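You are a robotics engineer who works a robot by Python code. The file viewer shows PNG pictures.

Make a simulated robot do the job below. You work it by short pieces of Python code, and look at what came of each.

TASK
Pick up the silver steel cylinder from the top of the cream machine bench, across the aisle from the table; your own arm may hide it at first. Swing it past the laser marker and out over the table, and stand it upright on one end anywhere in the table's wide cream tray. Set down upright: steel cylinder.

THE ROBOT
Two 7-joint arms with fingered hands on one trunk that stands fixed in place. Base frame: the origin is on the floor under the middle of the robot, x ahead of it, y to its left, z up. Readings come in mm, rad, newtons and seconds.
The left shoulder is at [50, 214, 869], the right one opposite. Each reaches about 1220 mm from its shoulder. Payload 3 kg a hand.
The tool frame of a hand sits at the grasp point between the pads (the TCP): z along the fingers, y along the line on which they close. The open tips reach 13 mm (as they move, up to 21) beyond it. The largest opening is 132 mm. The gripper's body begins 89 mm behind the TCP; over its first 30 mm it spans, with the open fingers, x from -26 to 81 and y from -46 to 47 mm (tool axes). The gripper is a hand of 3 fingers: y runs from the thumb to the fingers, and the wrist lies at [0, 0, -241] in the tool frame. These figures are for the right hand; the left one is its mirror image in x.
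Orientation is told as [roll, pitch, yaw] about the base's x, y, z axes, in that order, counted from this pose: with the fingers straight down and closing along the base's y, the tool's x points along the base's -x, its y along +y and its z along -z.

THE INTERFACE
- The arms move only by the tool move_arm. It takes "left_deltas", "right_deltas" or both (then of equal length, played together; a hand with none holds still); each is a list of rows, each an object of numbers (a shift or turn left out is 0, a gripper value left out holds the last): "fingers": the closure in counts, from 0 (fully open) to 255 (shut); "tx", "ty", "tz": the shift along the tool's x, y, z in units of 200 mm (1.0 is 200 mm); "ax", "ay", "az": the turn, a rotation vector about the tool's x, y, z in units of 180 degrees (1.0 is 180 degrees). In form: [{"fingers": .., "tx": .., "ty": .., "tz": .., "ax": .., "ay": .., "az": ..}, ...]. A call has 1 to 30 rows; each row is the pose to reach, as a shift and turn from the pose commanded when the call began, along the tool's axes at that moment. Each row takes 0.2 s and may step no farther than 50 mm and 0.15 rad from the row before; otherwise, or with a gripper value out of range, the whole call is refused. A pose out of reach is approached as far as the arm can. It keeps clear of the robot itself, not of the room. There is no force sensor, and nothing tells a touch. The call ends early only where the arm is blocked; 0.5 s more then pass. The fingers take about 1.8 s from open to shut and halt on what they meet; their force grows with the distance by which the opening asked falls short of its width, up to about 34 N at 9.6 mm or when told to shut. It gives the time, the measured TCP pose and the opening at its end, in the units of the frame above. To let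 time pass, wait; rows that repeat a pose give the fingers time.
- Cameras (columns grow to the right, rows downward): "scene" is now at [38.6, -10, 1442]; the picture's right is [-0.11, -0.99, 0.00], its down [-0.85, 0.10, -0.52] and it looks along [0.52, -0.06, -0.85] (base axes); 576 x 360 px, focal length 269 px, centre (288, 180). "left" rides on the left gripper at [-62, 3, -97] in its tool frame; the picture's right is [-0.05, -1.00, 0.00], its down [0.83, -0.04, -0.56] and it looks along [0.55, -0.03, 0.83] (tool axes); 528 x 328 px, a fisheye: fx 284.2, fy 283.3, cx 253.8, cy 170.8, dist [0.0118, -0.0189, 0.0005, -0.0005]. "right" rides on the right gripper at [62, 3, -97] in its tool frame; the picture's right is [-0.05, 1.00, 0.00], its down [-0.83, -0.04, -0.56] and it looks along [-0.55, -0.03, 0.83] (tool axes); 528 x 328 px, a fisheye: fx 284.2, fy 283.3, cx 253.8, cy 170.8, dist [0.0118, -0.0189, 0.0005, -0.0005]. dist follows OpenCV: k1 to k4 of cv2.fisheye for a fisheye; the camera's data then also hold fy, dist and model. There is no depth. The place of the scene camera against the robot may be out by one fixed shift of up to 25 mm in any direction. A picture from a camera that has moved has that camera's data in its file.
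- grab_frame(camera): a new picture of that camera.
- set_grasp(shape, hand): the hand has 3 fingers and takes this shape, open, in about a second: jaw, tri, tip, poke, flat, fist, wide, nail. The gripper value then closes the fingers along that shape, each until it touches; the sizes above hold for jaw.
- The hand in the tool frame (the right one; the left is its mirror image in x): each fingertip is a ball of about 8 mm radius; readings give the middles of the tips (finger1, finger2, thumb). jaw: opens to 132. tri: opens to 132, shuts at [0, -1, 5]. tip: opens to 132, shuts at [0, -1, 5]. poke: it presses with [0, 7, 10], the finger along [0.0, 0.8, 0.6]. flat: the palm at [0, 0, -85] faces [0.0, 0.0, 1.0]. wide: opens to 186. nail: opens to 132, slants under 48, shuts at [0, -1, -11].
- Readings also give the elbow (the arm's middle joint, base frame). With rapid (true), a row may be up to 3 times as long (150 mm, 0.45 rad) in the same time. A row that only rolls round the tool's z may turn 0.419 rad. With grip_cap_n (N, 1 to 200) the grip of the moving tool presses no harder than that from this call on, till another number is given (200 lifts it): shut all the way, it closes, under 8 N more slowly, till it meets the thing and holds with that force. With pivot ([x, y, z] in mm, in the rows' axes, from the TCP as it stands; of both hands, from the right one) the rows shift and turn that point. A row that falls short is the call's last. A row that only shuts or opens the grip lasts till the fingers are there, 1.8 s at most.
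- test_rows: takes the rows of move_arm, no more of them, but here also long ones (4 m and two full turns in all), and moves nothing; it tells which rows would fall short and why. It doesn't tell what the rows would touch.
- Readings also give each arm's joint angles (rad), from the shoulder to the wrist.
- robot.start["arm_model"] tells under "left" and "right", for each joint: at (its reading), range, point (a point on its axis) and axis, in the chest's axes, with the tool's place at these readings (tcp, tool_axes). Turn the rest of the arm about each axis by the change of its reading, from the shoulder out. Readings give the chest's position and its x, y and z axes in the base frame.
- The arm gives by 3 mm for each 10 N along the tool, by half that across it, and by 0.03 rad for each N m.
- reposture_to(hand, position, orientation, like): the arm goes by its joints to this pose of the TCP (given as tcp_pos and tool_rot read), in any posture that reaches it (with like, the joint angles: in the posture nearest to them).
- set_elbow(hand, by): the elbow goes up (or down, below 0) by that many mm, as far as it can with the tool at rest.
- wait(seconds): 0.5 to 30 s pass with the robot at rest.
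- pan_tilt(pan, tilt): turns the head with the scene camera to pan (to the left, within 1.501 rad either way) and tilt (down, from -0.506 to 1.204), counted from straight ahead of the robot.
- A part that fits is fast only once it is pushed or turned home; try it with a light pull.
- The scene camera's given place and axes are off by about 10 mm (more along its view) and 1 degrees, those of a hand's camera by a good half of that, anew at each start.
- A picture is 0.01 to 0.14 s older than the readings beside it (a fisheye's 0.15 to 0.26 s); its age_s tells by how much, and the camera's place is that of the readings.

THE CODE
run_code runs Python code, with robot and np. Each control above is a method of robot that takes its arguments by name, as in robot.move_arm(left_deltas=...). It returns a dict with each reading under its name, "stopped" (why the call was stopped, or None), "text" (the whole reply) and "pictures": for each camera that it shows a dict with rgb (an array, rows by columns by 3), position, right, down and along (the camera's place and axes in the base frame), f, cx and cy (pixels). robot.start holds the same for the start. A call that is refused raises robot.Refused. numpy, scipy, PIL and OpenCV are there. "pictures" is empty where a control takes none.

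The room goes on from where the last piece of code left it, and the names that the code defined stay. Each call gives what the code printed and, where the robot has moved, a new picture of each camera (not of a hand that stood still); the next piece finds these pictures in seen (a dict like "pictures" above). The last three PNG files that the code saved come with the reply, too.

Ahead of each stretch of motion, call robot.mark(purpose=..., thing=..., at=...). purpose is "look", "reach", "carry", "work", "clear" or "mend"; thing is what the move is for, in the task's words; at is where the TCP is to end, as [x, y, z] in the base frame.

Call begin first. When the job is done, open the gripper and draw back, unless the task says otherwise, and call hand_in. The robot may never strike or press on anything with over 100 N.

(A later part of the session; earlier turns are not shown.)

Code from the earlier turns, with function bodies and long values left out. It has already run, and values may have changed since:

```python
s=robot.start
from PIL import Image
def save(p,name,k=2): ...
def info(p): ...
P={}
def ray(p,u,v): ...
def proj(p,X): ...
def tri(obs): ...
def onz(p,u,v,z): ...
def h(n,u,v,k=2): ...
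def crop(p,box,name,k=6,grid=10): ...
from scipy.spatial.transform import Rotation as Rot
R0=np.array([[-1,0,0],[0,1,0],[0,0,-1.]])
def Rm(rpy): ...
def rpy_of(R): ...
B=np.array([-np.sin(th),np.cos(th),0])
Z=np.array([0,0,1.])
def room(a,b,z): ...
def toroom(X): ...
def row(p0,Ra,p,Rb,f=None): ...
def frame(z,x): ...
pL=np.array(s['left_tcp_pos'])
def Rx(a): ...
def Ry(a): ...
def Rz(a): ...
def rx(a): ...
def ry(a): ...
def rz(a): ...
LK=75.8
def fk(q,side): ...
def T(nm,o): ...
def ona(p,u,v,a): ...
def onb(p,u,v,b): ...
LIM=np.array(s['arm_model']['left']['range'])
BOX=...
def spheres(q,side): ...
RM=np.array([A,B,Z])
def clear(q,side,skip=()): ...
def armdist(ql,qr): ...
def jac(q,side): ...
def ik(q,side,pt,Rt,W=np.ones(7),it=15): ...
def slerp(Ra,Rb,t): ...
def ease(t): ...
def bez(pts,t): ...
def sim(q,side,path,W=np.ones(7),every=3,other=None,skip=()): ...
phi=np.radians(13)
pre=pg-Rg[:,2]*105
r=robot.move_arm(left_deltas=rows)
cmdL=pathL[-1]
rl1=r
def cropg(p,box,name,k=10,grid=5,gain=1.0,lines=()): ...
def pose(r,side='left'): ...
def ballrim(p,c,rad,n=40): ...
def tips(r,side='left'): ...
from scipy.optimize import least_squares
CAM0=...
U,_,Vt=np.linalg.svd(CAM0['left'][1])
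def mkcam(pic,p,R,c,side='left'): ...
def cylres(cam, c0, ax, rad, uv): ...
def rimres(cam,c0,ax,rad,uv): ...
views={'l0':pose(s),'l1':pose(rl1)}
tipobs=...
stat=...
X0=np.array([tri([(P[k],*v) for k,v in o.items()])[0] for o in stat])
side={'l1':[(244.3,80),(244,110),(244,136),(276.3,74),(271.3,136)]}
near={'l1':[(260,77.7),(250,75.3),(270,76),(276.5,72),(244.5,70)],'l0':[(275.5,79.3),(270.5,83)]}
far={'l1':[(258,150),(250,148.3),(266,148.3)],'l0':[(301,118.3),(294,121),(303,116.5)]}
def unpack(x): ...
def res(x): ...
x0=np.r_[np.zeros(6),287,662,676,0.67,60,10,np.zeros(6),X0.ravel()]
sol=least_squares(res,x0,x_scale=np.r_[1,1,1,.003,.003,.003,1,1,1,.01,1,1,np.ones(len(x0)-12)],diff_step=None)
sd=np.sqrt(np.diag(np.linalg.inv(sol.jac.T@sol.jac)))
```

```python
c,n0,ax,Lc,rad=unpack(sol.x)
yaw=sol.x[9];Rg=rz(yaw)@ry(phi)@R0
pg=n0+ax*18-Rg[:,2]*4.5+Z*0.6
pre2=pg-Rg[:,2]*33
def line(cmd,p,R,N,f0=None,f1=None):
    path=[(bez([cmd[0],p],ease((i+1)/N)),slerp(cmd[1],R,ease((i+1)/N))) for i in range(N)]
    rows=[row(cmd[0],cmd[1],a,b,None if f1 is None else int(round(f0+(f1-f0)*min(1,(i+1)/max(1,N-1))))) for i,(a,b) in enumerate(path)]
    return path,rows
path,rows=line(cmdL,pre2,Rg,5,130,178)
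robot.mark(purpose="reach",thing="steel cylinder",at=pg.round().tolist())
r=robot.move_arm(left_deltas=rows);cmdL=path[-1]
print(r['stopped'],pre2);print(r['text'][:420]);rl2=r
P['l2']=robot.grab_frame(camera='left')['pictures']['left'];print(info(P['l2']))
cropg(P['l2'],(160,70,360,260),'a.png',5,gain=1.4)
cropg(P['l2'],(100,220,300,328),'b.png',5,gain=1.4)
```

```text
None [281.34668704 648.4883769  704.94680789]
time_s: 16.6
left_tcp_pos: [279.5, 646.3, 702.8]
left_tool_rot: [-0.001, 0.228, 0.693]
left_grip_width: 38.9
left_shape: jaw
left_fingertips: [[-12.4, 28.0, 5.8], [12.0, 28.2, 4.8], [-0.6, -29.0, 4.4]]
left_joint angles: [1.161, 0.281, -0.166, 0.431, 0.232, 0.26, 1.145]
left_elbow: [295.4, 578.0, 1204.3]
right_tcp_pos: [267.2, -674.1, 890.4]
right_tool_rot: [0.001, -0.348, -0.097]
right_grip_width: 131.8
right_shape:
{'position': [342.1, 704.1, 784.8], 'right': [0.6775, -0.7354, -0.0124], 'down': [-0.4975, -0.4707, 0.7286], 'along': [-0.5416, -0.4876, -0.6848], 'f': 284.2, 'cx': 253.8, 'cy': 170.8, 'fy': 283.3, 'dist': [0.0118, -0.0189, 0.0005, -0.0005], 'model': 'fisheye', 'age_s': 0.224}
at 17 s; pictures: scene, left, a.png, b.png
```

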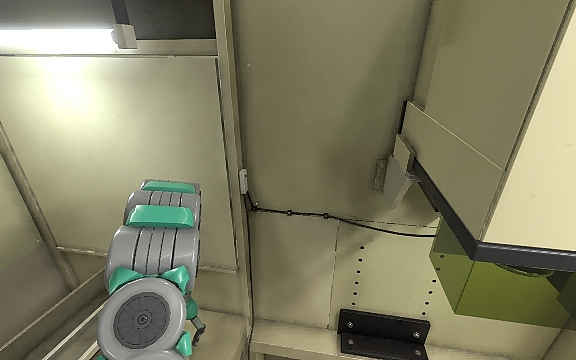

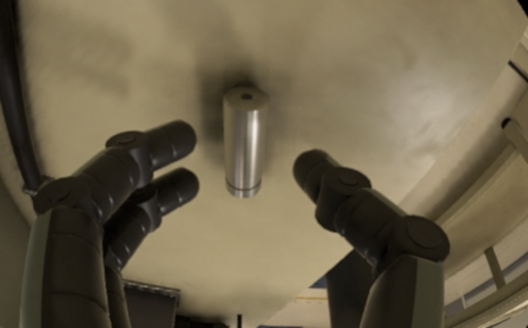

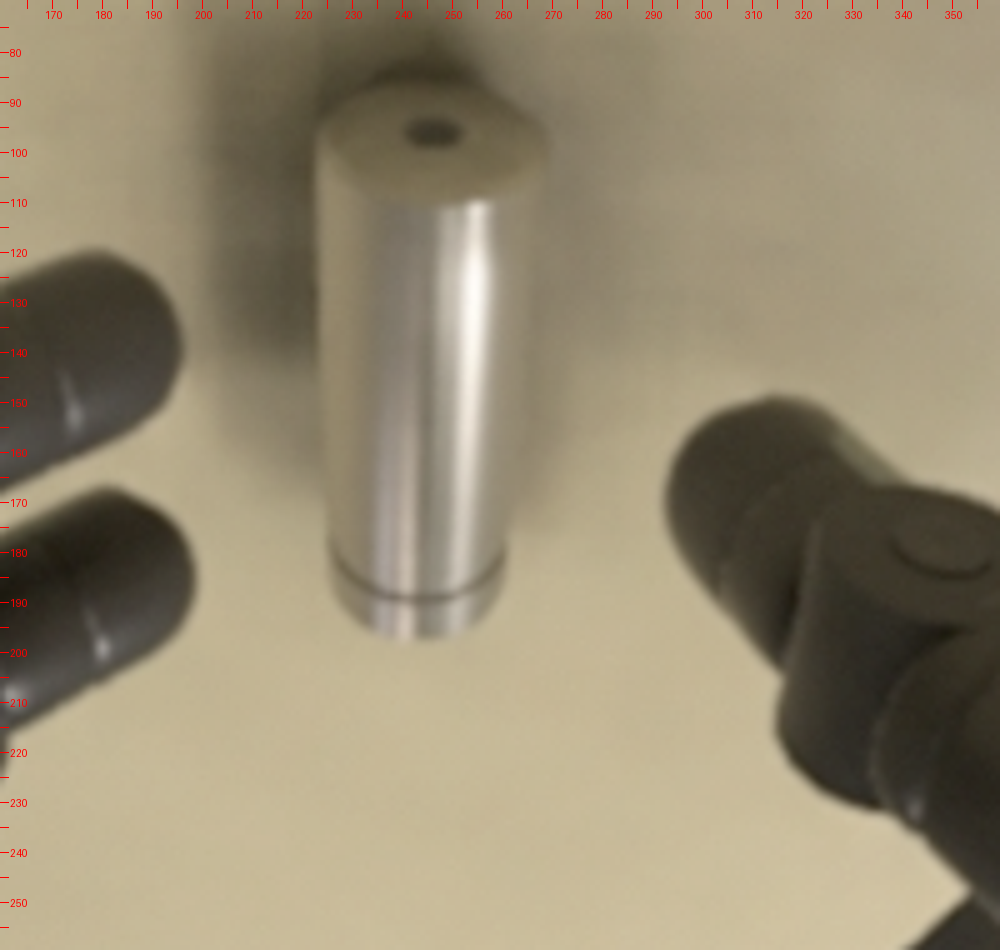

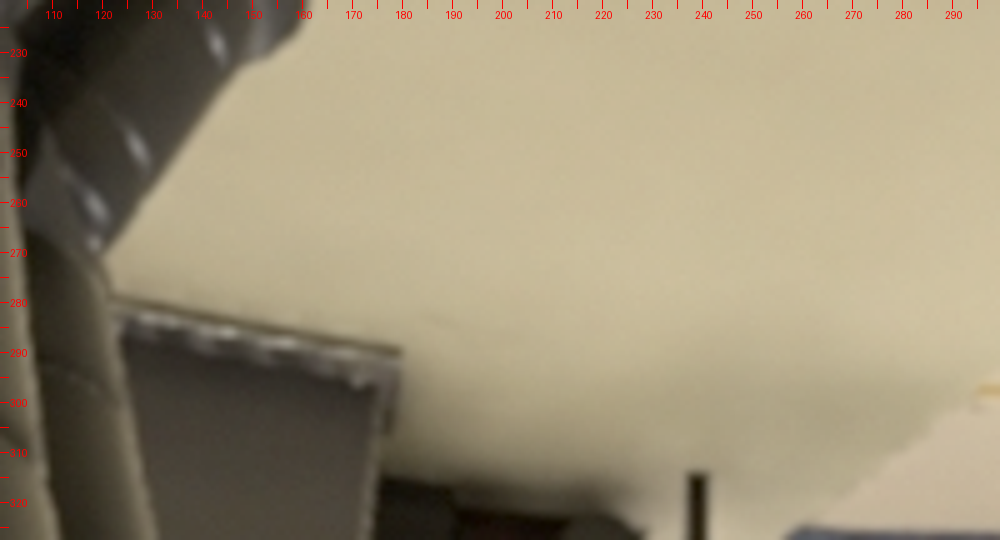

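```python
def est(r,pic,side='left'):
    p,R=pose(r,side);pf,Rf,_=fk(r[side+'_joint angles'],side);pc=pic['position']-R@CAM0[side][0]
    return p,pf,pc
cm={'l0':pL,'l1':pre,'l2':pre2};RR_={'l0':s,'l1':rl1,'l2':rl2}
for k in cm: print(k,[np.round(x-cm[k],1).tolist() for x in est(RR_[k],P[k])])
off=np.mean([np.mean(est(RR_[k],P[k]),0)-cm[k] for k in cm],0);print(off)
views={k:(0.5*(np.mean(est(RR_[k],P[k]),0)+cm[k]+off),pose(RR_[k])[1]) for k in cm}
tipobs['l2']=(rl2['left_fingertips'],[(177,138.5),(180.5,184.5),(312.5,168.5)])
stat[0]['l2']=(179.5,289.7);stat[2]['l2']=(238.8,314.3)
side['l2']=[(222.3,100),(223,130),(225,180),(269.3,100),(260.8,180)]
near['l2']=[(246,110.7),(230,105.5),(262,107.3),(269.5,98),(222.7,97),(246,85),(260,89)]
far['l2']=[(243,197.6),(232,194.3),(254,194.3),(226,186),(260,186)]
res0=res
def res2(x):
    c,n0,ax,Lc,rad=unpack(x);dp=x[12:21].reshape(-1,3)
    return np.r_[res0(x),(proj(mkcam(P['l2'],views['l2'][0]+dp[2],views['l2'][1],c),n0)-[246,96.3])/0.8]
x0=np.r_[sol.x[:12],np.zeros(9),sol.x[18:]]
sol2=least_squares(res2,x0,x_scale=np.r_[1,1,1,.003,.003,.003,1,1,1,.01,1,1,np.ones(len(x0)-12)])
sd=np.sqrt(np.diag(np.linalg.inv(sol2.jac.T@sol2.jac)))
np.set_printoptions(suppress=True,linewidth=150)
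print(np.round(sol2.x[:21],3));print(np.round(sd[:12],3));print(np.round(sol2.x[21:].reshape(-1,3),1));print(np.round(sol2.fun,1))
```

```text
l0 [[0.0, 0.0, 0.0], [-1.0, -1.4, -2.2], [-1.3, 0.8, -1.4]]
l1 [[-1.6, -1.1, -0.9], [-0.0, -0.7, -1.8], [-0.8, 1.6, -0.9]]
l2 [[-1.8, -2.2, -2.1], [0.7, 0.8, -0.2], [-0.6, 0.6, -0.6]]
[-0.72256495 -0.16752662 -1.13327823]
[ -1.893  -3.397   2.076   0.005   0.001   0.    288.234 654.884 663.876   0.696  64.497  11.216   0.01   -0.04    0.023   0.187   0.135  -0.168
  -0.198  -0.095   0.145]
[1.025 1.057 1.266 0.005 0.005 0.006 1.307 1.285 2.603 0.007 1.254 0.238]
[[  6.7 526.2 658.4]
 [-34.5 609.7 660.9]
 [-28.9 390.8 659.5]
 [-84.2 391.8 708.3]
 [-31.  389.2 697.6]]
[-0.5 -0.8  0.5  0.7  0.1  0.   0.  -0.1  0.   0.3  0.2 -0.2 -0.3 -0.1  0.2 -0.7 -0.2  0.   0.1  0.   0.4  0.8 -0.3  1.4  0.3 -0.4  0.4 -0.4 -0.7
 -0.2  0.2 -0.1 -0.2  0.4 -0.2 -0.4 -0.1  0.   0.1 -0.6  0.2  0.5  0.  -0.2  0.4  0.2 -0.6  0.1  0.4  0.  -0.  -0.1  0.   0.2 -0.1 -0.2  0.  -0.5
 -0.3 -0.4 -0.7 -0.5  0.7  0.7  0.1  0.5 -0.   0.5  0.   0.5  0.3  0.5  0.4  0.1  1.1  0.7  0.5  0.5  0.   0.7  0.6  0.1  0.1  0.1  0.2  0.3  0.1
  0.2  0.3  0.3  0.7  0.2  0.1 -0.3 -0.1  0.7]
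at 17 s; pictures: none, as the robot has not moved
```

```python
c,n0,ax,Lc,rad=unpack(sol2.x);camL=c.copy()
yaw=sol2.x[9];Rg=rz(yaw)@ry(phi)@R0
pg=n0+ax*18-Rg[:,2]*5+Z*1.3+Rg[:,1]*0.5
path,rows=line(cmdL,pg-off,Rg,5)
r=robot.move_arm(left_deltas=rows);cmdL=path[-1]
print(r['stopped'],pg);print(r['text'][:300]);rl3=r
P['l3']=robot.grab_frame(camera='left')['pictures']['left']
print([np.round(x-cmdL[0],1).tolist() for x in est(r,P['l3'])])
def cylpts(n0,ax,Lc,rad):
    u=np.cross(ax,[0.1,0.2,1]);u/=np.linalg.norm(u);v=np.cross(ax,u);t=np.linspace(0,2*np.pi,48,endpoint=False)
    return [n0+ax*l+rad*(np.outer(np.cos(t),u)+np.outer(np.sin(t),v)) for l in (0,Lc)]
cam3=mkcam(P['l3'],cmdL[0]+off,pose(r)[1],camL)
cropg(cam3,(160,90,360,270),'a.png',5,gain=1.4,lines=cylpts(n0,ax,Lc,rad))
```

```text
None [274.95953841 644.45311793 670.04743534]
time_s: 18.0
left_tcp_pos: [274.2, 644.6, 672.2]
left_tool_rot: [0.005, 0.226, 0.694]
left_grip_width: 39.2
left_shape: jaw
left_fingertips: [[-12.4, 28.0, 5.8], [12.0, 28.2, 4.8], [-0.6, -29.0, 4.4]]
left_joint angles: [1.162, 0.3, -0.166, 0.438, 0.232, 0.234, 1.147]
left_elbow: [301.5, 585.4, 1178
[[-1.5, -0.0, 1.0], [-1.1, -2.1, 0.5], [-2.3, 1.6, 1.5]]
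at 18 s; pictures: scene, left, a.png
```

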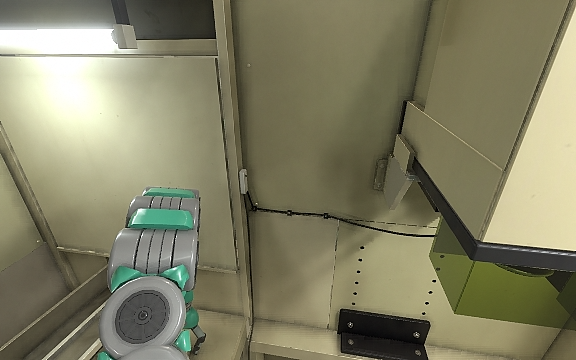

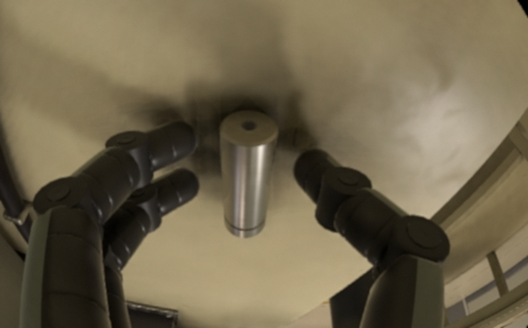

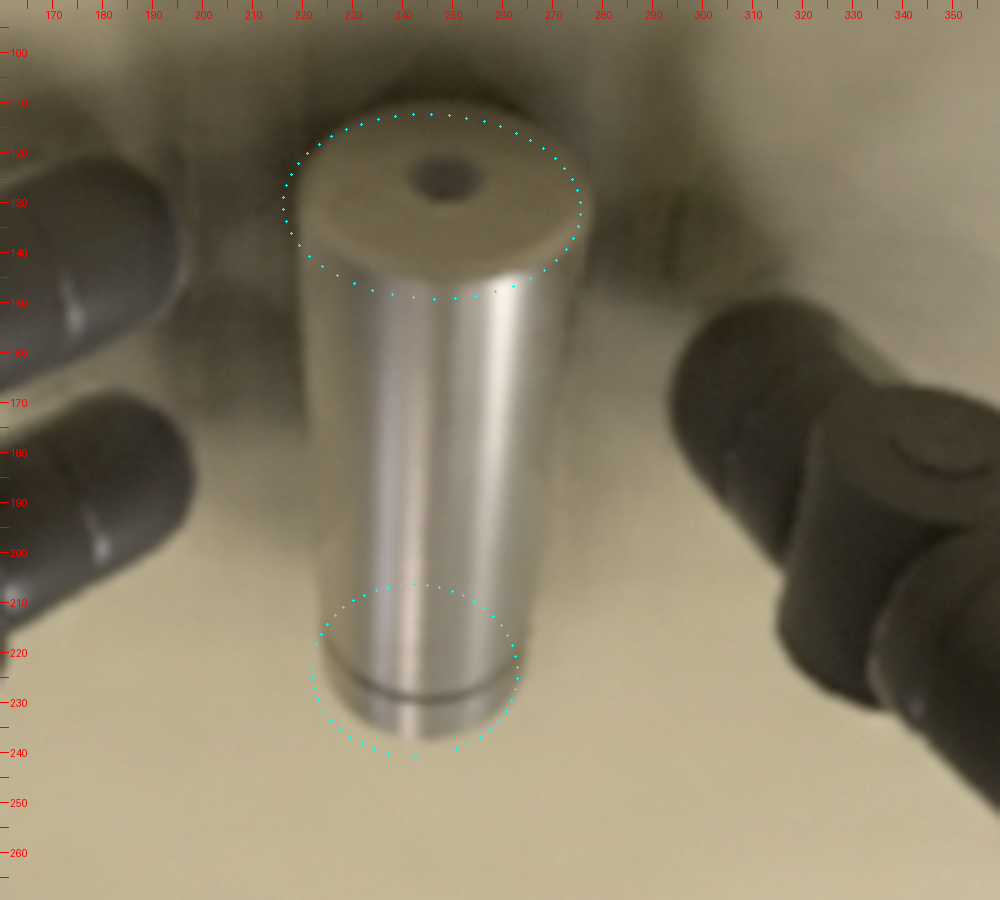

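```python
p1=cmdL[0]+Z*2.5
rows=[row(cmdL[0],cmdL[1],p1,Rg,f=190),row(cmdL[0],cmdL[1],p1,Rg,f=255)]
r=robot.move_arm(left_deltas=rows,grip_cap_n=22);cmdL=(p1,Rg)
print(r['stopped']);print(r['text'][:330]);rl4=r
P['l4']=robot.grab_frame(camera='left')['pictures']['left']
print([np.round(x-cmdL[0],1).tolist() for x in est(r,P['l4'])])
cropg(P['l4'],(160,90,360,270),'a.png',5,gain=1.4)
```

```text
None
time_s: 19.2
left_tcp_pos: [273.6, 645.6, 673.1]
left_tool_rot: [0.0, 0.229, 0.693]
left_grip_width: 23.3
left_shape: jaw
left_fingertips: [[-12.4, 17.8, 4.5], [11.8, 15.9, 3.9], [-0.6, -14.5, 2.1]]
left_joint angles: [1.164, 0.3, -0.164, 0.436, 0.23, 0.236, 1.145]
left_elbow: [300.0, 590.7, 1181.6]
right_tcp_pos: [267.1, -674.0
[[-2.1, 1.0, -0.6], [-0.1, 0.1, -0.7], [-2.0, 0.9, 0.3]]
at 19 s; pictures: scene, left, a.png
```

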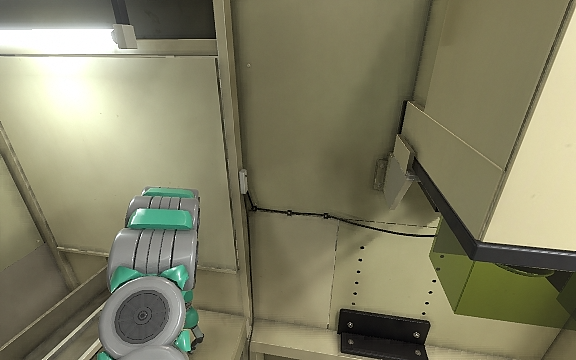

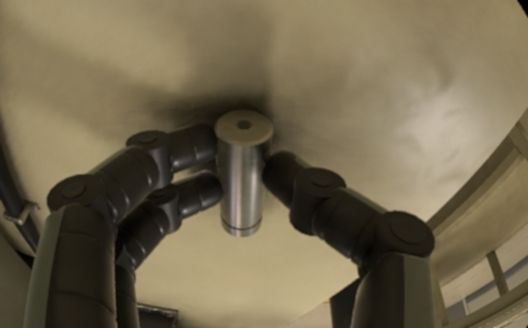

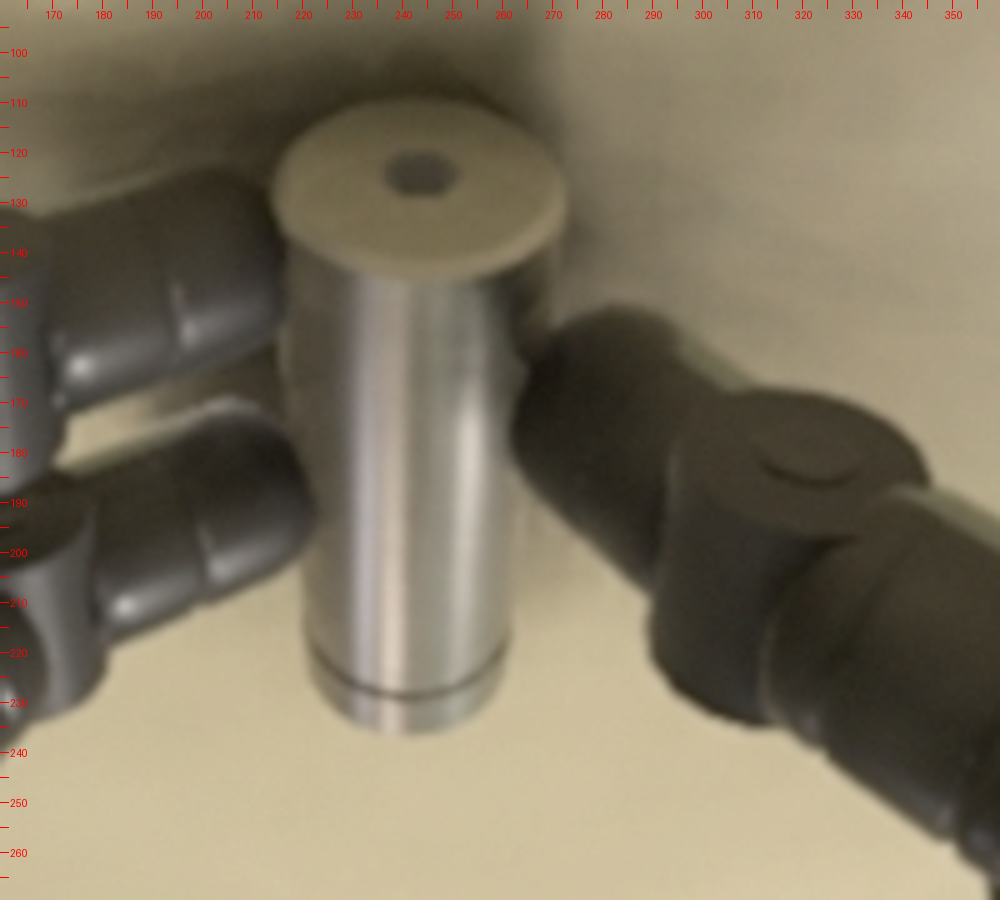

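```python
import time
BOX['bench']=((-600,700),(305,1100),(0,656))
def fkj(q,side='left'):
    sg=1 if side=='left' else -1
    p=np.array([50.8,sg*213.8-0.7,953.3]);pts=[p-85*Z,p.copy()];ax=[(0,sg*Z,p)];R=rz(sg*q[0])
    M=ry(q[1])
    for i in range(3): ax.append((1,R[:,1],p));R=R@M;p=p+R[:,2]*LK;pts.append(p)
    M=rx(-sg*q[2])
    for i in range(2): ax.append((2,-sg*R[:,0],p));R=R@M;p=p+R[:,2]*LK;pts.append(p)
    M=ry(q[3])
    for i in range(4): ax.append((3,R[:,1],p));R=R@M;p=p+R[:,2]*LK;pts.append(p)
    ax.append((4,-sg*R[:,2],p));R=R@rz(-sg*q[4]);p=p+R[:,2]*64.9;pts.append(p)
    M=ry(q[5])
    for i in range(3): ax.append((5,R[:,1],p));R=R@M;p=p+R[:,2]*(LK if i<2 else 60);pts.append(p)
    ax.append((6,-sg*R[:,2],p));R=R@rz(-sg*q[6]+np.pi/2);p=p+R[:,2]*181.4
    W=np.array([a[1] for a in ax]);O=np.array([a[2] for a in ax]);V=np.cross(W,p-O)/1000
    return p,R,np.array(pts),np.r_[V.T,W.T*0.3]@SEL
SEL=np.zeros((15,7))
for i,j in enumerate([0,1,1,1,2,2,3,3,3,3,4,5,5,5,6]): SEL[i,j]=1
def jac(q,side):
    p,R,_,J=fkj(q,side);return p,R,J
qL=np.array(rl4['left_joint angles']);qR=np.array(rl4['right_joint angles'])
pf,Rf,_=fk(qL,'left');print(np.abs(fkj(qL)[1]-Rf).max())
BX=np.array([BOX[k] for k in BOX]);BN=list(BOX)
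radL=np.r_[[72]*8,[58]*4,42,36,48,25,42,30,16]
LOC=np.array([(0,0,-150),(0,0,-110),(-62,0,-100),(0,0,-50),(0,0,0),(42,0,16)],float)
CR,rR=spheres(qR,'right')
def clr(q):
    p,R,pts,J=fkj(q);C=np.r_[pts[2:],p+LOC@R.T];Cr=C@RM.T
    d=np.maximum(BX[:,None,:,0]-Cr[None],Cr[None]-BX[:,None,:,1])
    dist=np.linalg.norm(np.maximum(d,0),axis=2)+np.minimum(d.max(2),0)-radL[None]
    return np.r_[dist.min(1),(np.linalg.norm(C[:,None]-CR[None],axis=2)-radL[:,None]-rR[None]).min()],J
pLift=cmdL[0]+Z*55
qLift,_=ik(qL,'left',pLift,Rg)
def Rplace(ang=0,pitch=phi):
    d=rz(ang)@(-B);return frame(d*np.cos(pitch)-Z*np.sin(pitch),-Z)
for a,b in ((150,-820),(150,-850),(190,-830)):
    q,e=ik([-1.1,.45,0,.2,0,-.1,1.57],'left',room(a,b,727),Rplace(np.arctan2(a-142,167-b)),it=50);print(a,b,np.round(q,2),e,dict(zip(BN+['R'],clr(q)[0].round())))
print(qLift,dict(zip(BN+['R'],clr(qLift)[0].round())))
```

```text
0.0
150 -820 [-1.09  0.52  0.    0.22 -0.   -0.22  1.57] 0.005942880879758273 {'body': np.float64(225.0), 'shield': np.float64(173.0), 'mount': np.float64(395.0), 'wall': np.float64(482.0), 'post': np.float64(467.0), 'ledge': np.float64(439.0), 'bracket': np.float64(470.0), 'side': np.float64(246.0), 'table': np.float64(-44.0), 'bench': np.float64(332.0), 'fixture': np.float64(170.0), 'rail': np.float64(466.0), 'R': np.float64(55.0)}
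150 -850 [-1.09  0.55  0.    0.16 -0.   -0.17  1.57] 1.5921804898112732e-05 {'body': np.float64(244.0), 'shield': np.float64(188.0), 'mount': np.float64(401.0), 'wall': np.float64(482.0), 'post': np.float64(467.0), 'ledge': np.float64(439.0), 'bracket': np.float64(466.0), 'side': np.float64(241.0), 'table': np.float64(-44.0), 'bench': np.float64(331.0), 'fixture': np.float64(172.0), 'rail': np.float64(468.0), 'R': np.float64(55.0)}
190 -830 [-1.07  0.53  0.01  0.2  -0.01 -0.2   1.58] 0.00791295781790383 {'body': np.float64(227.0), 'shield': np.float64(169.0), 'mount': np.float64(387.0), 'wall': np.float64(461.0), 'post': np.float64(466.0), 'ledge': np.float64(409.0), 'bracket': np.float64(449.0), 'side': np.float64(212.0), 'table': np.float64(-44.0), 'bench': np.float64(332.0), 'fixture': np.float64(171.0), 'rail': np.float64(467.0), 'R': np.float64(69.0)}
[ 1.1592003   0.2621245  -0.15900775  0.43761456  0.22744395  0.27191281  1.1355394 ] {'body': np.float64(305.0), 'shield': np.float64(302.0), 'mount': np.float64(319.0), 'wall': np.float64(49.0), 'post': np.float64(86.0), 'ledge': np.float64(140.0), 'bracket': np.float64(433.0), 'side': np.float64(805.0), 'table': np.float64(862.0), 'bench': np.float64(43.0), 'fixture': np.float64(133.0), 'rail': np.float64(139.0), 'R': np.float64(308.0)}
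at 19 s; pictures: none, as the robot has not moved
```

```python
pEnd=room(170,-835,785);REnd=Rplace(np.radians(1.6))
from math import comb
def bw(n,t): return np.array([comb(n,i)*t**i*(1-t)**(n-i) for i in range(n+1)])
def swing(x,t,p0,Ra):
    Pc=np.r_[[p0],x[:9].reshape(3,3)@RM,[pEnd]];w=bw(4,t)
    rv=Rot.from_matrix(REnd@Ra.T).as_rotvec()
    V=np.r_[[np.zeros(3)],np.outer([.25,.5,.75],rv)+x[9:18].reshape(3,3)/300,[rv]]
    return w@Pc,Rot.from_rotvec(w@V).as_matrix()@Ra
want=dict(body=90,shield=75,mount=80,wall=48,post=70,ledge=70,bracket=70,side=80,table=12,bench=40,fixture=80,rail=80)
wv=np.array([want[k] for k in BN]+[58.])
def ikf(q,pt,Rt,it=2):
    for _ in range(it):
        p,R,_,J=fkj(q);D=Rt@R.T;e=np.r_[(pt-p)/1000,0.15*np.array([D[2,1]-D[1,2],D[0,2]-D[2,0],D[1,0]-D[0,1]])]
        q=q+J.T@np.linalg.solve(J@J.T+1e-4*np.eye(6),e)
    return q
NS=32
def cost(x):
    q=qLift.copy();e=[];pp=pLift
    for t in np.arange(1,NS+1)/NS:
        p,R=swing(x,t,pLift,Rg);q2=ikf(q,p,R);c,J=clr(q2)
        e+=list(np.maximum(wv-c,0)/6)+list((q2-q)*np.array([1,3,2,4,1,3,1])*8)+list((p-pp)/30)
        e+=list(np.maximum(0,np.maximum(LIM[:,0]+0.05-q2,q2-LIM[:,1]+0.05))*100)
        q=q2;pp=p
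    e+=[q[2]*5]
    return np.array(e)
x0=np.r_[[520,200,720],[520,-150,620],[300,-500,790],np.zeros(9)].astype(float)
t0=time.time();so=least_squares(cost,x0,diff_step=None,x_scale=50,max_nfev=30,method='trf');print(time.time()-t0,so.cost,np.round(so.x))
xs=so.x
def show(q,path,every=2):
    for i,(p,R) in enumerate(path):
        q=ikf(q,p,R,4);c,J=clr(q);k=np.argsort(c)[:3]
        if i%every==0 or i==len(path)-1: print(i,toroom(p),'z',np.round(RM@R[:,2],2),np.round(q,2),'top',int(fkj(q)[2][:,2].max()),'sv%.3f'%np.linalg.svd(J)[1][-1],[((BN+['R'])[j],int(c[j])) for j in k],'sh',int(c[1]))
    return q
show(qLift,[swing(xs,t,pLift,Rg) for t in np.arange(1,41)/40])
```

```text
8.60585355758667 81.09519824147884 [ 314.   84. 1025.  659.   36. -634.  284. -578.  975.  -40.  114.   39.  109.  376. -355.  291. -148. -368.]
0 [519. 412. 751.] z [-0.23 -0.06 -0.97] [ 1.1   0.23 -0.14  0.47  0.24  0.26  1.11] top 1295 sv0.220 [('bench', 65), ('wall', 66), ('post', 77)] sh 295
2 [489. 347. 760.] z [-0.24 -0.06 -0.97] [ 0.97  0.2  -0.12  0.53  0.27  0.23  1.07] top 1316 sv0.218 [('post', 66), ('bench', 74), ('wall', 90)] sh 271
4 [471. 289. 732.] z [-0.25 -0.04 -0.97] [ 0.82  0.2  -0.1   0.57  0.28  0.18  1.05] top 1313 sv0.203 [('bench', 47), ('post', 72), ('wall', 102)] sh 251
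6 [461. 234. 679.] z [-0.25 -0.01 -0.97] [ 0.66  0.23 -0.07  0.59  0.29  0.11  1.04] top 1287 sv0.188 [('bench', 45), ('post', 71), ('wall', 98)] sh 233
8 [457. 180. 613.] z [-0.22  0.03 -0.97] [ 0.49  0.29 -0.04  0.6   0.29  0.03  1.03] top 1241 sv0.175 [('post', 68), ('wall', 71), ('ledge', 75)] sh 203
10 [456. 128. 543.] z [-0.17  0.07 -0.98] [ 0.31  0.36 -0.01  0.59  0.28 -0.04  1.01] top 1189 sv0.163 [('wall', 58), ('ledge', 76), ('mount', 85)] sh 153
12 [456.  74. 477.] z [-0.1   0.09 -0.99] [ 0.13  0.42  0.02  0.56  0.26 -0.08  1.  ] top 1143 sv0.149 [('wall', 64), ('mount', 74), ('ledge', 88)] sh 107
14 [455.  18. 422.] z [-0.01  0.08 -1.  ] [-0.05  0.47  0.05  0.53  0.22 -0.12  1.01] top 1101 sv0.130 [('shield', 85), ('wall', 88), ('mount', 91)] sh 85
16 [452. -40. 382.] z [ 0.08  0.04 -1.  ] [-0.22  0.51  0.06  0.51  0.18 -0.16  1.04] top 1070 sv0.115 [('shield', 75), ('ledge', 124), ('wall', 127)] sh 75
18 [ 446. -102.  360.] z [ 0.17 -0.03 -0.98] [-0.35  0.53  0.02  0.49  0.18 -0.19  1.09] top 1055 sv0.114 [('shield', 74), ('ledge', 149), ('bracket', 159)] sh 74
20 [ 435. -167.  359.] z [ 0.25 -0.13 -0.96] [-0.45  0.54 -0.02  0.48  0.22 -0.22  1.1 ] top 1054 sv0.121 [('shield', 74), ('fixture', 164), ('ledge', 164)] sh 74
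22 [ 420. -236.  379.] z [ 0.31 -0.25 -0.92] [-0.54  0.53 -0.07  0.48  0.27 -0.26  1.11] top 1056 sv0.126 [('shield', 73), ('fixture', 165), ('body', 174)] sh 73
24 [ 399. -307.  417.] z [ 0.35 -0.38 -0.86] [-0.63  0.5  -0.11  0.49  0.31 -0.28  1.13] top 1072 sv0.128 [('shield', 73), ('body', 161), ('fixture', 166)] sh 73
26 [ 374. -381.  473.] z [ 0.36 -0.51 -0.78] [-0.71  0.47 -0.14  0.5   0.34 -0.3   1.15] top 1099 sv0.129 [('shield', 77), ('body', 147), ('R', 155)] sh 77
28 [ 345. -457.  540.] z [ 0.34 -0.63 -0.7 ] [-0.77  0.44 -0.16  0.5   0.35 -0.31  1.16] top 1128 sv0.126 [('shield', 88), ('R', 116), ('body', 135)] sh 88
30 [ 313. -533.  614.] z [ 0.3  -0.74 -0.6 ] [-0.82  0.4  -0.18  0.48  0.35 -0.3   1.18] top 1153 sv0.121 [('R', 91), ('shield', 100), ('body', 129)] sh 100
32 [ 279. -607.  686.] z [ 0.25 -0.83 -0.51] [-0.85  0.38 -0.19  0.45  0.33 -0.28  1.2 ] top 1169 sv0.112 [('table', 62), ('R', 74), ('shield', 110)] sh 110
34 [ 244. -680.  748.] z [ 0.19 -0.89 -0.42] [-0.86  0.38 -0.19  0.41  0.31 -0.25  1.22] top 1172 sv0.102 [('table', 9), ('R', 67), ('shield', 113)] sh 113
36 [ 211. -747.  789.] z [ 0.12 -0.94 -0.33] [-0.86  0.4  -0.18  0.34  0.29 -0.23  1.28] top 1155 sv0.095 [('table', 19), ('R', 71), ('shield', 112)] sh 112
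38 [ 182. -808.  798.] z [ 0.06 -0.96 -0.26] [-0.84  0.45 -0.18  0.26  0.25 -0.2   1.37] top 1114 sv0.093 [('table', 27), ('R', 82), ('shield', 115)] sh 115
39 [ 170. -835.  785.] z [ 0.03 -0.97 -0.22] [-0.82  0.5  -0.19  0.21  0.23 -0.18  1.43] top 1079 sv0.093 [('table', 14), ('R', 94), ('shield', 124)] sh 124
at 19 s; pictures: none, as the robot has not moved
```

```python
def H(u,v): return ((u+.5)/2-.5,(v+.5)/2-.5)
obs={
'shFL':{'sF':H(567,627),'s0':H(438,138),'sF2':H(910,626)},
'shFR':{'sF':H(734,573),'s0':H(609,71)},
'shBL':{'sF':H(520,535),'sF2':H(859,512)},
'bodyFL':{'sF':H(548,529),'sF2':H(947,520)},
'scrRw':{'sF':H(571,678),'s0':H(483,252),'sL':H(1029,540),'sF2':H(833,670),'r1':H(1036,354)},
'scrRh':{'sF':H(580,710),'s0':H(496,275),'sL':H(1013,569),'sF2':H(836,706),'r1':H(1026,322)},
'scrLw':{'s0':H(379,301),'sL':H(883,467),'sF2':H(700,650),'r0':H(1035,212)},
'scrLh':{'s0':H(396,325),'sL':H(871,495),'sF2':H(701,684),'r0':H(1001,166)},
'clip1':{'sF':H(336,516),'s0':H(160,101),'sL':H(944,229),'sF2':H(652,432)},
'clip2':{'sF':H(244,536),'s0':H(56,136),'sL':H(852,202),'sF2':H(578,426)},
'trayNR':{'s0':(550.5,254),'sR':(303.3,192.3)},
'rimNR':{'s0':(566,270.5),'sR':(315.3,193.7)},
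'trayNL':{'r1':(373.3,202.8),'r0':(51.5,124)},
'rimNL':{'r1':(394.7,214.3),'r0':(70.5,139)},
'scrTL':{'r1':H(507,490),'sR':(153,148.5)},
'scrDiv':{'r1':H(1,251),'sR':(294.5,129.7)},
'farL':{'r1':H(298,545),'sR':(171.5,95)},
}
known=[('sL',(229.5,255.5),sol2.x[21:24]),('sL',(230.3,299),sol2.x[33:36]),('sL',(210.3,305.3),sol2.x[30:33])]
tr=tips(s,'right')
known+=[('s0',H(602,196),tr[0]),('s0',H(700,181),tr[2]),('sF',H(710,656),tr[0]),('sF',H(823,655),tr[2])]
def adj(pic,c,shift=np.zeros(3)):
    M=np.array([pic['right'],pic['down'],pic['along']]).T;q=dict(pic);q['position']=pic['position']+M@c[:3]+shift
    q['right'],q['down'],q['along']=(M@Rot.from_rotvec(c[3:6]).as_matrix()).T;return q
names=list(obs)
def camsof(x): return {k:(adj(P[k],x[:6],x[6:9]) if k[0]=='s' else adj(P[k],x[9:15])) for k in ('s0','sL','sR','sF','sF2','r0','r1')}
def resS(x):
    cams=camsof(x);X=dict(zip(names,x[15:].reshape(-1,3)))
    e=list(x[:3]/10)+list(x[3:6]/0.015)+list(x[6:9]/12)+list(x[9:12]/3.5)+list(x[12:15]/0.007)
    for n in names:
        for k,u in obs[n].items(): e+=list((proj(cams[k],X[n])-u)/(2 if n=='farL' else 0.8))
    for k,u,Xk in known: e+=list((proj(cams[k],Xk)-u)/1.5)
    e+=[(X['trayNR'][2]-X['trayNL'][2])/1,(X['scrTL'][2]-X['trayNL'][2]-2)/2,(X['scrDiv'][2]-X['trayNL'][2]-2)/2,(X['rimNR'][2]-X['rimNL'][2])/2,(X['shFL'][2]-X['shFR'][2])/1]
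    return np.array(e)
x0=np.r_[np.zeros(15),np.ravel([tri([(P[k],*u) for k,u in obs[n].items()])[0] for n in names])]
sS=least_squares(resS,x0,x_scale=np.r_[1,1,1,.002,.002,.002,1,1,1,1,1,1,.002,.002,.002,np.ones(len(x0)-15)],loss='soft_l1')
sd=np.sqrt(np.diag(np.linalg.inv(sS.jac.T@sS.jac)))
print(np.round(sS.x[:15],3),np.round(np.abs(sS.fun).max(),1),np.round(sS.fun.std(),2))
for n,X,e in zip(names,sS.x[15:].reshape(-1,3),sd[15:].reshape(-1,3)): print(n,toroom(X),e.round(1))
```

```text
[ 11.266  -3.041   6.469   0.001  -0.002  -0.006 -11.298  11.523  -6.889  -1.255  -1.215   0.197  -0.003  -0.005  -0.006] 1.1 0.34
shFL [ 380. -133. 1171.] [8.9 2.2 6.7]
shFR [ 381. -293. 1171.] [10.2  3.3  6.7]
shBL [ 484. -126. 1183.] [13.8  2.9  9.8]
bodyFL [ 345. -109. 1294.] [8.8 2.3 5.2]
scrRw [ 759. -282.  619.] [5.6 2.4 6.2]
scrRh [ 725. -287.  575.] [5.2 2.4 6.1]
scrLw [761. -57. 614.] [3.3 3.  4.8]
scrLh [728. -64. 569.] [3.2 3.  5. ]
clip1 [ 761.   58. 1064.] [15.1  8.7 10.3]
clip2 [ 768.  169. 1056.] [14.7 11.6 11.1]
trayNR [-200. -761.  678.] [3.4 4.8 3.6]
rimNR [-239. -726.  705.] [3.3 5.2 3.9]
trayNL [ 421. -752.  678.] [3.2 3.8 3.4]
rimNL [ 455. -714.  705.] [3.1 3.5 3.4]
scrTL [  443. -1087.   680.] [6.4 4.2 4. ]
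scrDiv [ -210. -1168.   680.] [4.3 7.3 4. ]
farL [  459. -1587.   683.] [36.4 26.  17. ]
at 19 s; pictures: none, as the robot has not moved
```

```python
camS=sS.x[:9].copy();camR=sS.x[9:15].copy()
BOX.update(body=((330,770),(-310,-100),(1285,2200)),shield=((368,520),(-300,-122),(1163,1310)),mount=((620,770),(-370,-40),(1150,1430)),
 wall=((735,900),(-700,1000),(0,2200)),post=((688,770),(240,1000),(0,2200)),ledge=((660,770),(-700,320),(0,600)),bracket=((680,770),(-320,-15),(500,670)),table=((-1150,460),(-1500,-708),(0,708)))
BX=np.array([BOX[k] for k in BN])
want.update(shield=58,body=80,mount=70,wall=70,post=55,table=14);wv=np.array([want[k] for k in BN]+[58.])
pEnd=room(170,-845,785)
def cost(x):
    q=qLift.copy();e=[];pp=pLift
    for t in np.arange(1,NS+1)/NS:
        p,R=swing(x,t,pLift,Rg);q2=ikf(q,p,R);c,J=clr(q2)
        e+=list(np.maximum(wv-c,0)/5)+list((q2-q)*np.array([1,3,2,4,1,3,1])*4)+list((p-pp)/20)+[max(0,620-p[2])/60]
        e+=list(np.maximum(0,np.maximum(LIM[:,0]+0.05-q2,q2-LIM[:,1]+0.05))*100)
        q=q2;pp=p
    return np.array(e)
out=[]
rv=Rot.from_matrix(REnd@Rg.T).as_rotvec()
for init in (np.r_[[520,250,740],[480,-200,560],[250,-600,800],np.ravel(np.outer([.2,.55,.25],rv))*300],
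             np.r_[[540,250,740],[600,-200,560],[300,-600,800],np.ravel([(-B*.3),(-B*1.6),(-B*.8)])*300]):
    t0=time.time();so=least_squares(cost,init.astype(float),x_scale=50,max_nfev=35);print(time.time()-t0,so.cost,np.round(so.x));out.append(so)
    show(qLift,[swing(so.x,t,pLift,Rg) for t in np.arange(1,41)/40],3)
```

```text
0.6223874092102051 2182297.656864741 [ 520.  250.  740.  480. -200.  560.  250. -600.  800.  -19. -103.  -81.  -53. -284. -223.  -24. -129. -101.]
0 [538. 427. 729.] z [-0.16 -0.09 -0.98] [ 1.12  0.25 -0.1   0.46  0.22  0.24  1.03] top 1284 sv0.212 [('bench', 43), ('post', 48), ('wall', 95)] sh 303
3 [530. 354. 724.] z [ 0.   -0.22 -0.98] [1.03 0.22 0.07 0.53 0.14 0.16 0.75] top 1301 sv0.201 [('bench', 35), ('post', 71), ('wall', 118)] sh 296
6 [519. 269. 713.] z [ 0.13 -0.38 -0.92] [ 1.02  0.22  0.23  0.6  -0.01  0.08  0.5 ] top 1287 sv0.179 [('bench', 30), ('post', 98), ('fixture', 136)] sh 295
9 [504. 173. 701.] z [ 0.21 -0.53 -0.82] [ 1.05  0.25  0.35  0.65 -0.2   0.01  0.28] top 1243 sv0.160 [('bench', 93), ('post', 132), ('fixture', 134)] sh 299
12 [484.  70. 692.] z [ 0.24 -0.67 -0.7 ] [ 1.03  0.32  0.43  0.7  -0.4  -0.06  0.08] top 1194 sv0.148 [('fixture', 113), ('bench', 148), ('ledge', 168)] sh 301
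15 [458. -39. 687.] z [ 0.23 -0.79 -0.58] [ 0.89  0.42  0.5   0.72 -0.62 -0.12 -0.09] top 1132 sv0.140 [('fixture', 98), ('bench', 170), ('rail', 182)] sh 293
18 [ 428. -150.  688.] z [ 0.19 -0.86 -0.47] [ 0.59  0.5   0.63  0.73 -0.84 -0.15 -0.24] top 1073 sv0.132 [('fixture', 93), ('bench', 159), ('post', 206)] sh 255
21 [ 393. -262.  695.] z [ 0.14 -0.92 -0.38] [ 0.12  0.55  0.89  0.74 -1.04 -0.11 -0.33] top 1053 sv0.086 [('fixture', 89), ('bench', 141), ('shield', 186)] sh 186
24 [ 355. -373.  709.] z [ 0.1  -0.95 -0.31] [-0.59  0.47  1.36  0.67 -1.12  0.   -0.29] top 1079 sv0.035 [('fixture', 107), ('shield', 122), ('body', 178)] sh 122
27 [ 314. -480.  728.] z [ 0.06 -0.96 -0.27] [-1.44  0.09  1.33  0.28  0.94  0.12 -1.74] top 1193 sv0.058 [('fixture', 149), ('body', 184), ('shield', 184)] sh 184
30 [ 273. -583.  749.] z [ 0.04 -0.97 -0.24] [-2.12  0.28  1.07  0.2   1.7   0.23 -1.35] top 1165 sv0.060 [('table', 101), ('shield', 129), ('R', 143)] sh 129
33 [ 234. -679.  768.] z [ 0.03 -0.97 -0.23] [-1.99  0.43  0.81  0.23  2.16  0.23 -1.23] top 1108 sv0.100 [('table', 12), ('R', 51), ('fixture', 156)] sh 175
36 [ 199. -766.  782.] z [ 0.03 -0.97 -0.22] [-1.85  0.5   0.59  0.18  2.38  0.19 -1.06] top 1071 sv0.107 [('R', -6), ('table', 13), ('fixture', 161)] sh 220
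39 [ 170. -845.  785.] z [ 0.03 -0.97 -0.22] [-1.63  0.57  0.38  0.1   2.48  0.12 -0.9 ] top 1049 sv0.103 [('R', -16), ('table', 16), ('fixture', 167)] sh 255
7.9132490158081055 112.3748282862303 [  562.  -216.   764.   565.  -225.   270.   286.  -614.   836.  -269.  -293. -1529.   872.    36.  -697.   424. -1002.  -267.]
0 [542. 383. 730.] z [-0.17 -0.08 -0.98] [ 1.    0.24 -0.06  0.48  0.12  0.23  0.7 ] top 1291 sv0.218 [('bench', 44), ('post', 45), ('wall', 92)] sh 294
3 [547. 217. 717.] z [-0.05 -0.2  -0.98] [ 0.69  0.21  0.16  0.57 -0.28  0.12 -0.11] top 1301 sv0.189 [('bench', 46), ('post', 72), ('wall', 119)] sh 264
6 [547.  83. 687.] z [ 0.04 -0.36 -0.93] [ 0.52  0.24  0.27  0.6  -0.64  0.02 -0.56] top 1270 sv0.147 [('ledge', 87), ('post', 102), ('bracket', 135)] sh 246
9 [541. -29. 652.] z [ 0.06 -0.54 -0.84] [ 0.37  0.29  0.35  0.6  -0.93 -0.05 -0.84] top 1219 sv0.087 [('ledge', 68), ('post', 78), ('bracket', 80)] sh 222
12 [ 528. -125.  621.] z [ 0.04 -0.69 -0.72] [ 0.09  0.35  0.68  0.57 -1.48 -0.01 -0.96] top 1158 sv0.002 [('ledge', 74), ('bracket', 93), ('post', 106)] sh 186
15 [ 508. -210.  600.] z [-0.   -0.82 -0.57] [-0.04  0.41  0.46  0.53 -1.62 -0.21 -0.64] top 1134 sv0.078 [('ledge', 95), ('post', 96), ('wall', 102)] sh 141
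18 [ 479. -290.  594.] z [-0.06 -0.91 -0.4 ] [-0.21  0.47  0.4   0.49 -1.58 -0.34 -0.56] top 1099 sv0.121 [('mount', 103), ('shield', 104), ('wall', 105)] sh 104
21 [ 444. -369.  604.] z [-0.13 -0.97 -0.21] [-0.38  0.51  0.34  0.45 -1.48 -0.45 -0.44] top 1068 sv0.153 [('shield', 69), ('mount', 117), ('wall', 128)] sh 69
24 [ 402. -447.  630.] z [-0.2  -0.98 -0.03] [-0.52  0.54  0.27  0.41 -1.32 -0.53 -0.28] top 1054 sv0.174 [('shield', 56), ('ledge', 150), ('bracket', 154)] sh 56
27 [ 355. -528.  668.] z [-0.25 -0.96  0.14] [-0.64  0.55  0.2   0.38 -1.11 -0.58 -0.05] top 1051 sv0.187 [('shield', 64), ('side', 94), ('table', 138)] sh 64
30 [ 306. -610.  711.] z [-0.24 -0.93  0.26] [-0.75  0.56  0.13  0.34 -0.84 -0.6   0.24] top 1050 sv0.181 [('table', 55), ('side', 88), ('shield', 88)] sh 88
33 [ 256. -692.  753.] z [-0.16 -0.93  0.32] [-0.86  0.56  0.06  0.31 -0.49 -0.57  0.6 ] top 1051 sv0.171 [('table', 15), ('shield', 118), ('side', 133)] sh 118
36 [ 210. -771.  782.] z [-0.01 -0.98  0.2 ] [-0.97  0.53 -0.01  0.28 -0.12 -0.45  1.01] top 1055 sv0.161 [('table', 20), ('R', 98), ('shield', 145)] sh 145
39 [ 170. -845.  785.] z [ 0.03 -0.97 -0.22] [-0.98  0.5  -0.06  0.2   0.08 -0.17  1.52] top 1076 sv0.089 [('table', 16), ('R', 75), ('shield', 148)] sh 148
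at 19 s; pictures: none, as the robot has not moved
```

```python
qE,_=ik([-1.1,.45,0,.2,0,-.1,1.57],'left',pEnd,REnd,it=60);print(qE)
def swingq(x,t,q0):
    Q=np.r_[[q0],x.reshape(-1,7),[qE]];p,R,_,_=fkj(bw(len(Q)-1,t)@Q);return p,R
GW=np.array([1,3,2,4,1,3,1])
def costq(x,track=True):
    q=qLift.copy();e=[];pp=pLift;Q=np.r_[[qLift],x.reshape(-1,7),[qE]];Rp=Rg
    for t in np.arange(1,NS+1)/NS:
        qn=bw(len(Q)-1,t)@Q;p,R,_,_=fkj(qn);q2=ikf(q,p,R) if track else qn;c,J=clr(q2)
        e+=list(np.maximum(wv-c,0)/5)+list((q2-q)*GW*4)+list((p-pp)/20)+[max(0,640-p[2])/80]+list((R-Rp).ravel()*3)
        e+=list(np.maximum(0,np.maximum(LIM[:,0]+0.06-q2,q2-LIM[:,1]+0.06))*100)
        e+=[max(0,0.1-np.linalg.svd(J,compute_uv=False)[-1])*60*(t<0.85),qn[2]*1.0,qn[4]*0.4]
        q=q2;pp=p;Rp=R
    return np.array(e)
xq=np.array([[0.7,.2,0,.55,0,.15,1.3],[0.2,.55,0,.6,0,-.3,1.5],[-0.3,.6,0,.5,0,-.7,1.57],[-1.0,.45,0,.35,0,-.45,1.57]]).ravel()
t0=time.time();s1=least_squares(lambda x:costq(x,False),xq,x_scale=0.1,max_nfev=20);print(time.time()-t0,s1.cost)
s2=least_squares(costq,s1.x,x_scale=0.1,max_nfev=25);print(time.time()-t0,s2.cost);print(s2.x.reshape(-1,7).round(2))
show(qLift,[swingq(s2.x,t,qLift) for t in np.arange(1,41)/40],2)
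```

```text
[-1.08039891  0.49916033  0.00823874  0.20314101 -0.00774551 -0.17079076  1.57543187]
4.237195014953613 103.32639990105378
5.201161623001099 215391478.25704354
[[ 0.88  0.17  0.25  0.61  0.28  0.17  0.76]
 [-0.47  0.26  0.5   0.67 -0.33  0.01  2.13]
 [-0.27  0.6   0.56  0.58 -3.14 -0.72  1.27]
 [ 0.16  0.61 -0.73  0.35  0.08 -1.    1.93]]
0 [534. 421. 731.] z [-0.19 -0.11 -0.98] [ 1.12  0.25 -0.11  0.46  0.24  0.26  1.09] top 1282 sv0.214 [('bench', 44), ('post', 50), ('wall', 97)] sh 303
2 [531. 351. 729.] z [-0.15 -0.21 -0.97] [ 1.02  0.24 -0.04  0.5   0.27  0.23  1.03] top 1293 sv0.215 [('bench', 42), ('post', 57), ('wall', 104)] sh 296
4 [531. 273. 718.] z [-0.13 -0.27 -0.95] [0.89 0.23 0.02 0.53 0.3  0.2  0.99] top 1294 sv0.207 [('bench', 39), ('post', 57), ('wall', 104)] sh 282
6 [531. 196. 700.] z [-0.12 -0.3  -0.95] [0.74 0.24 0.07 0.55 0.31 0.15 0.95] top 1287 sv0.194 [('post', 59), ('bench', 87), ('wall', 105)] sh 267
8 [532. 123. 676.] z [-0.1  -0.31 -0.94] [0.57 0.25 0.14 0.57 0.3  0.09 0.9 ] top 1273 sv0.178 [('post', 74), ('wall', 107), ('ledge', 119)] sh 249
10 [538.  51. 651.] z [-0.04 -0.34 -0.94] [0.41 0.27 0.23 0.58 0.24 0.02 0.81] top 1249 sv0.161 [('post', 72), ('ledge', 102), ('wall', 108)] sh 228
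12 [548. -22. 628.] z [ 0.05 -0.4  -0.91] [ 0.25  0.3   0.36  0.59  0.13 -0.05  0.69] top 1217 sv0.145 [('post', 73), ('bracket', 77), ('ledge', 85)] sh 206
14 [555. -98. 613.] z [ 0.14 -0.51 -0.85] [ 0.1   0.32  0.53  0.59 -0.08 -0.09  0.55] top 1185 sv0.133 [('ledge', 75), ('bracket', 76), ('post', 86)] sh 185
16 [ 554. -173.  609.] z [ 0.19 -0.65 -0.74] [-0.11  0.35  0.77  0.56 -0.38 -0.08  0.41] top 1149 sv0.105 [('ledge', 76), ('bracket', 87), ('post', 122)] sh 161
18 [ 540. -240.  615.] z [ 0.2  -0.78 -0.59] [-0.8   0.13  1.27  0.28 -0.58  0.1   0.07] top 1192 sv0.018 [('ledge', 90), ('bracket', 106), ('fixture', 151)] sh 208
20 [ 516. -297.  626.] z [ 0.16 -0.89 -0.42] [-1.75 -0.06  1.27 -0.08  0.33  0.3  -0.47] top 1200 sv0.011 [('ledge', 118), ('bracket', 131), ('fixture', 141)] sh 168
22 [ 485. -344.  639.] z [ 0.08 -0.96 -0.26] [ 3.9  -1.92  1.13 -0.48  8.93 -4.14  9.85] top 1045 sv0.124 [('fixture', 84), ('post', 128), ('mount', 144)] sh 154
24 [ 452. -386.  652.] z [-0.  -1.  -0.1] [ -5.82  -5.42 -18.61 -11.11  49.94  -2.39  31.22] top 1002 sv0.064 [('post', 42), ('bench', 61), ('fixture', 76)] sh 275
26 [ 418. -432.  667.] z [-0.09 -1.    0.05] [  6.25   0.79 -11.49  -4.03  53.51  -0.89  39.38] top 1006 sv0.076 [('fixture', 109), ('mount', 111), ('shield', 159)] sh 159
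28 [ 383. -486.  685.] z [-0.15 -0.97  0.17] [-15.04   1.1  -37.31  -0.92  25.81  -3.6   54.47] top 987 sv0.094 [('fixture', 54), ('bench', 73), ('R', 234)] sh 365
30 [ 345. -550.  710.] z [-0.19 -0.95  0.26] [ 23.48   7.57 -27.62  -6.04  26.36  -3.5   57.89] top 980 sv0.090 [('fixture', 109), ('bench', 148), ('R', 197)] sh 225
32 [ 306. -624.  741.] z [-0.18 -0.93  0.31] [ -2.13 -11.54 -45.94  -0.3   28.34  -1.86  66.17] top 1186 sv0.045 [('R', -33), ('fixture', 110), ('bench', 222)] sh 312
34 [ 268. -702.  772.] z [-0.14 -0.94  0.3 ] [-14.69  -9.19 -57.73   5.    28.17  -3.89  55.51] top 953 sv0.019 [('fixture', -12), ('bench', 105), ('R', 283)] sh 354
36 [ 229. -777.  792.] z [-0.06 -0.98  0.19] [-33.72  13.37 -87.49   3.65  64.06 -10.36  80.66] top 1006 sv0.019 [('fixture', 79), ('bench', 103), ('R', 110)] sh 344
38 [ 188. -834.  794.] z [ 0.01 -1.   -0.05] [-72.83  11.16 -91.92   2.44  76.84  -7.72  49.79] top 965 sv0.025 [('fixture', 129), ('bench', 177), ('R', 197)] sh 240
39 [ 170. -845.  785.] z [ 0.03 -0.97 -0.22] [-91.53  16.52 -93.38   1.5   87.33  -5.12  48.58] top 1046 sv0.003 [('fixture', 85), ('R', 121), ('bench', 198)] sh 283
at 19 s; pictures: none, as the robot has not moved
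```

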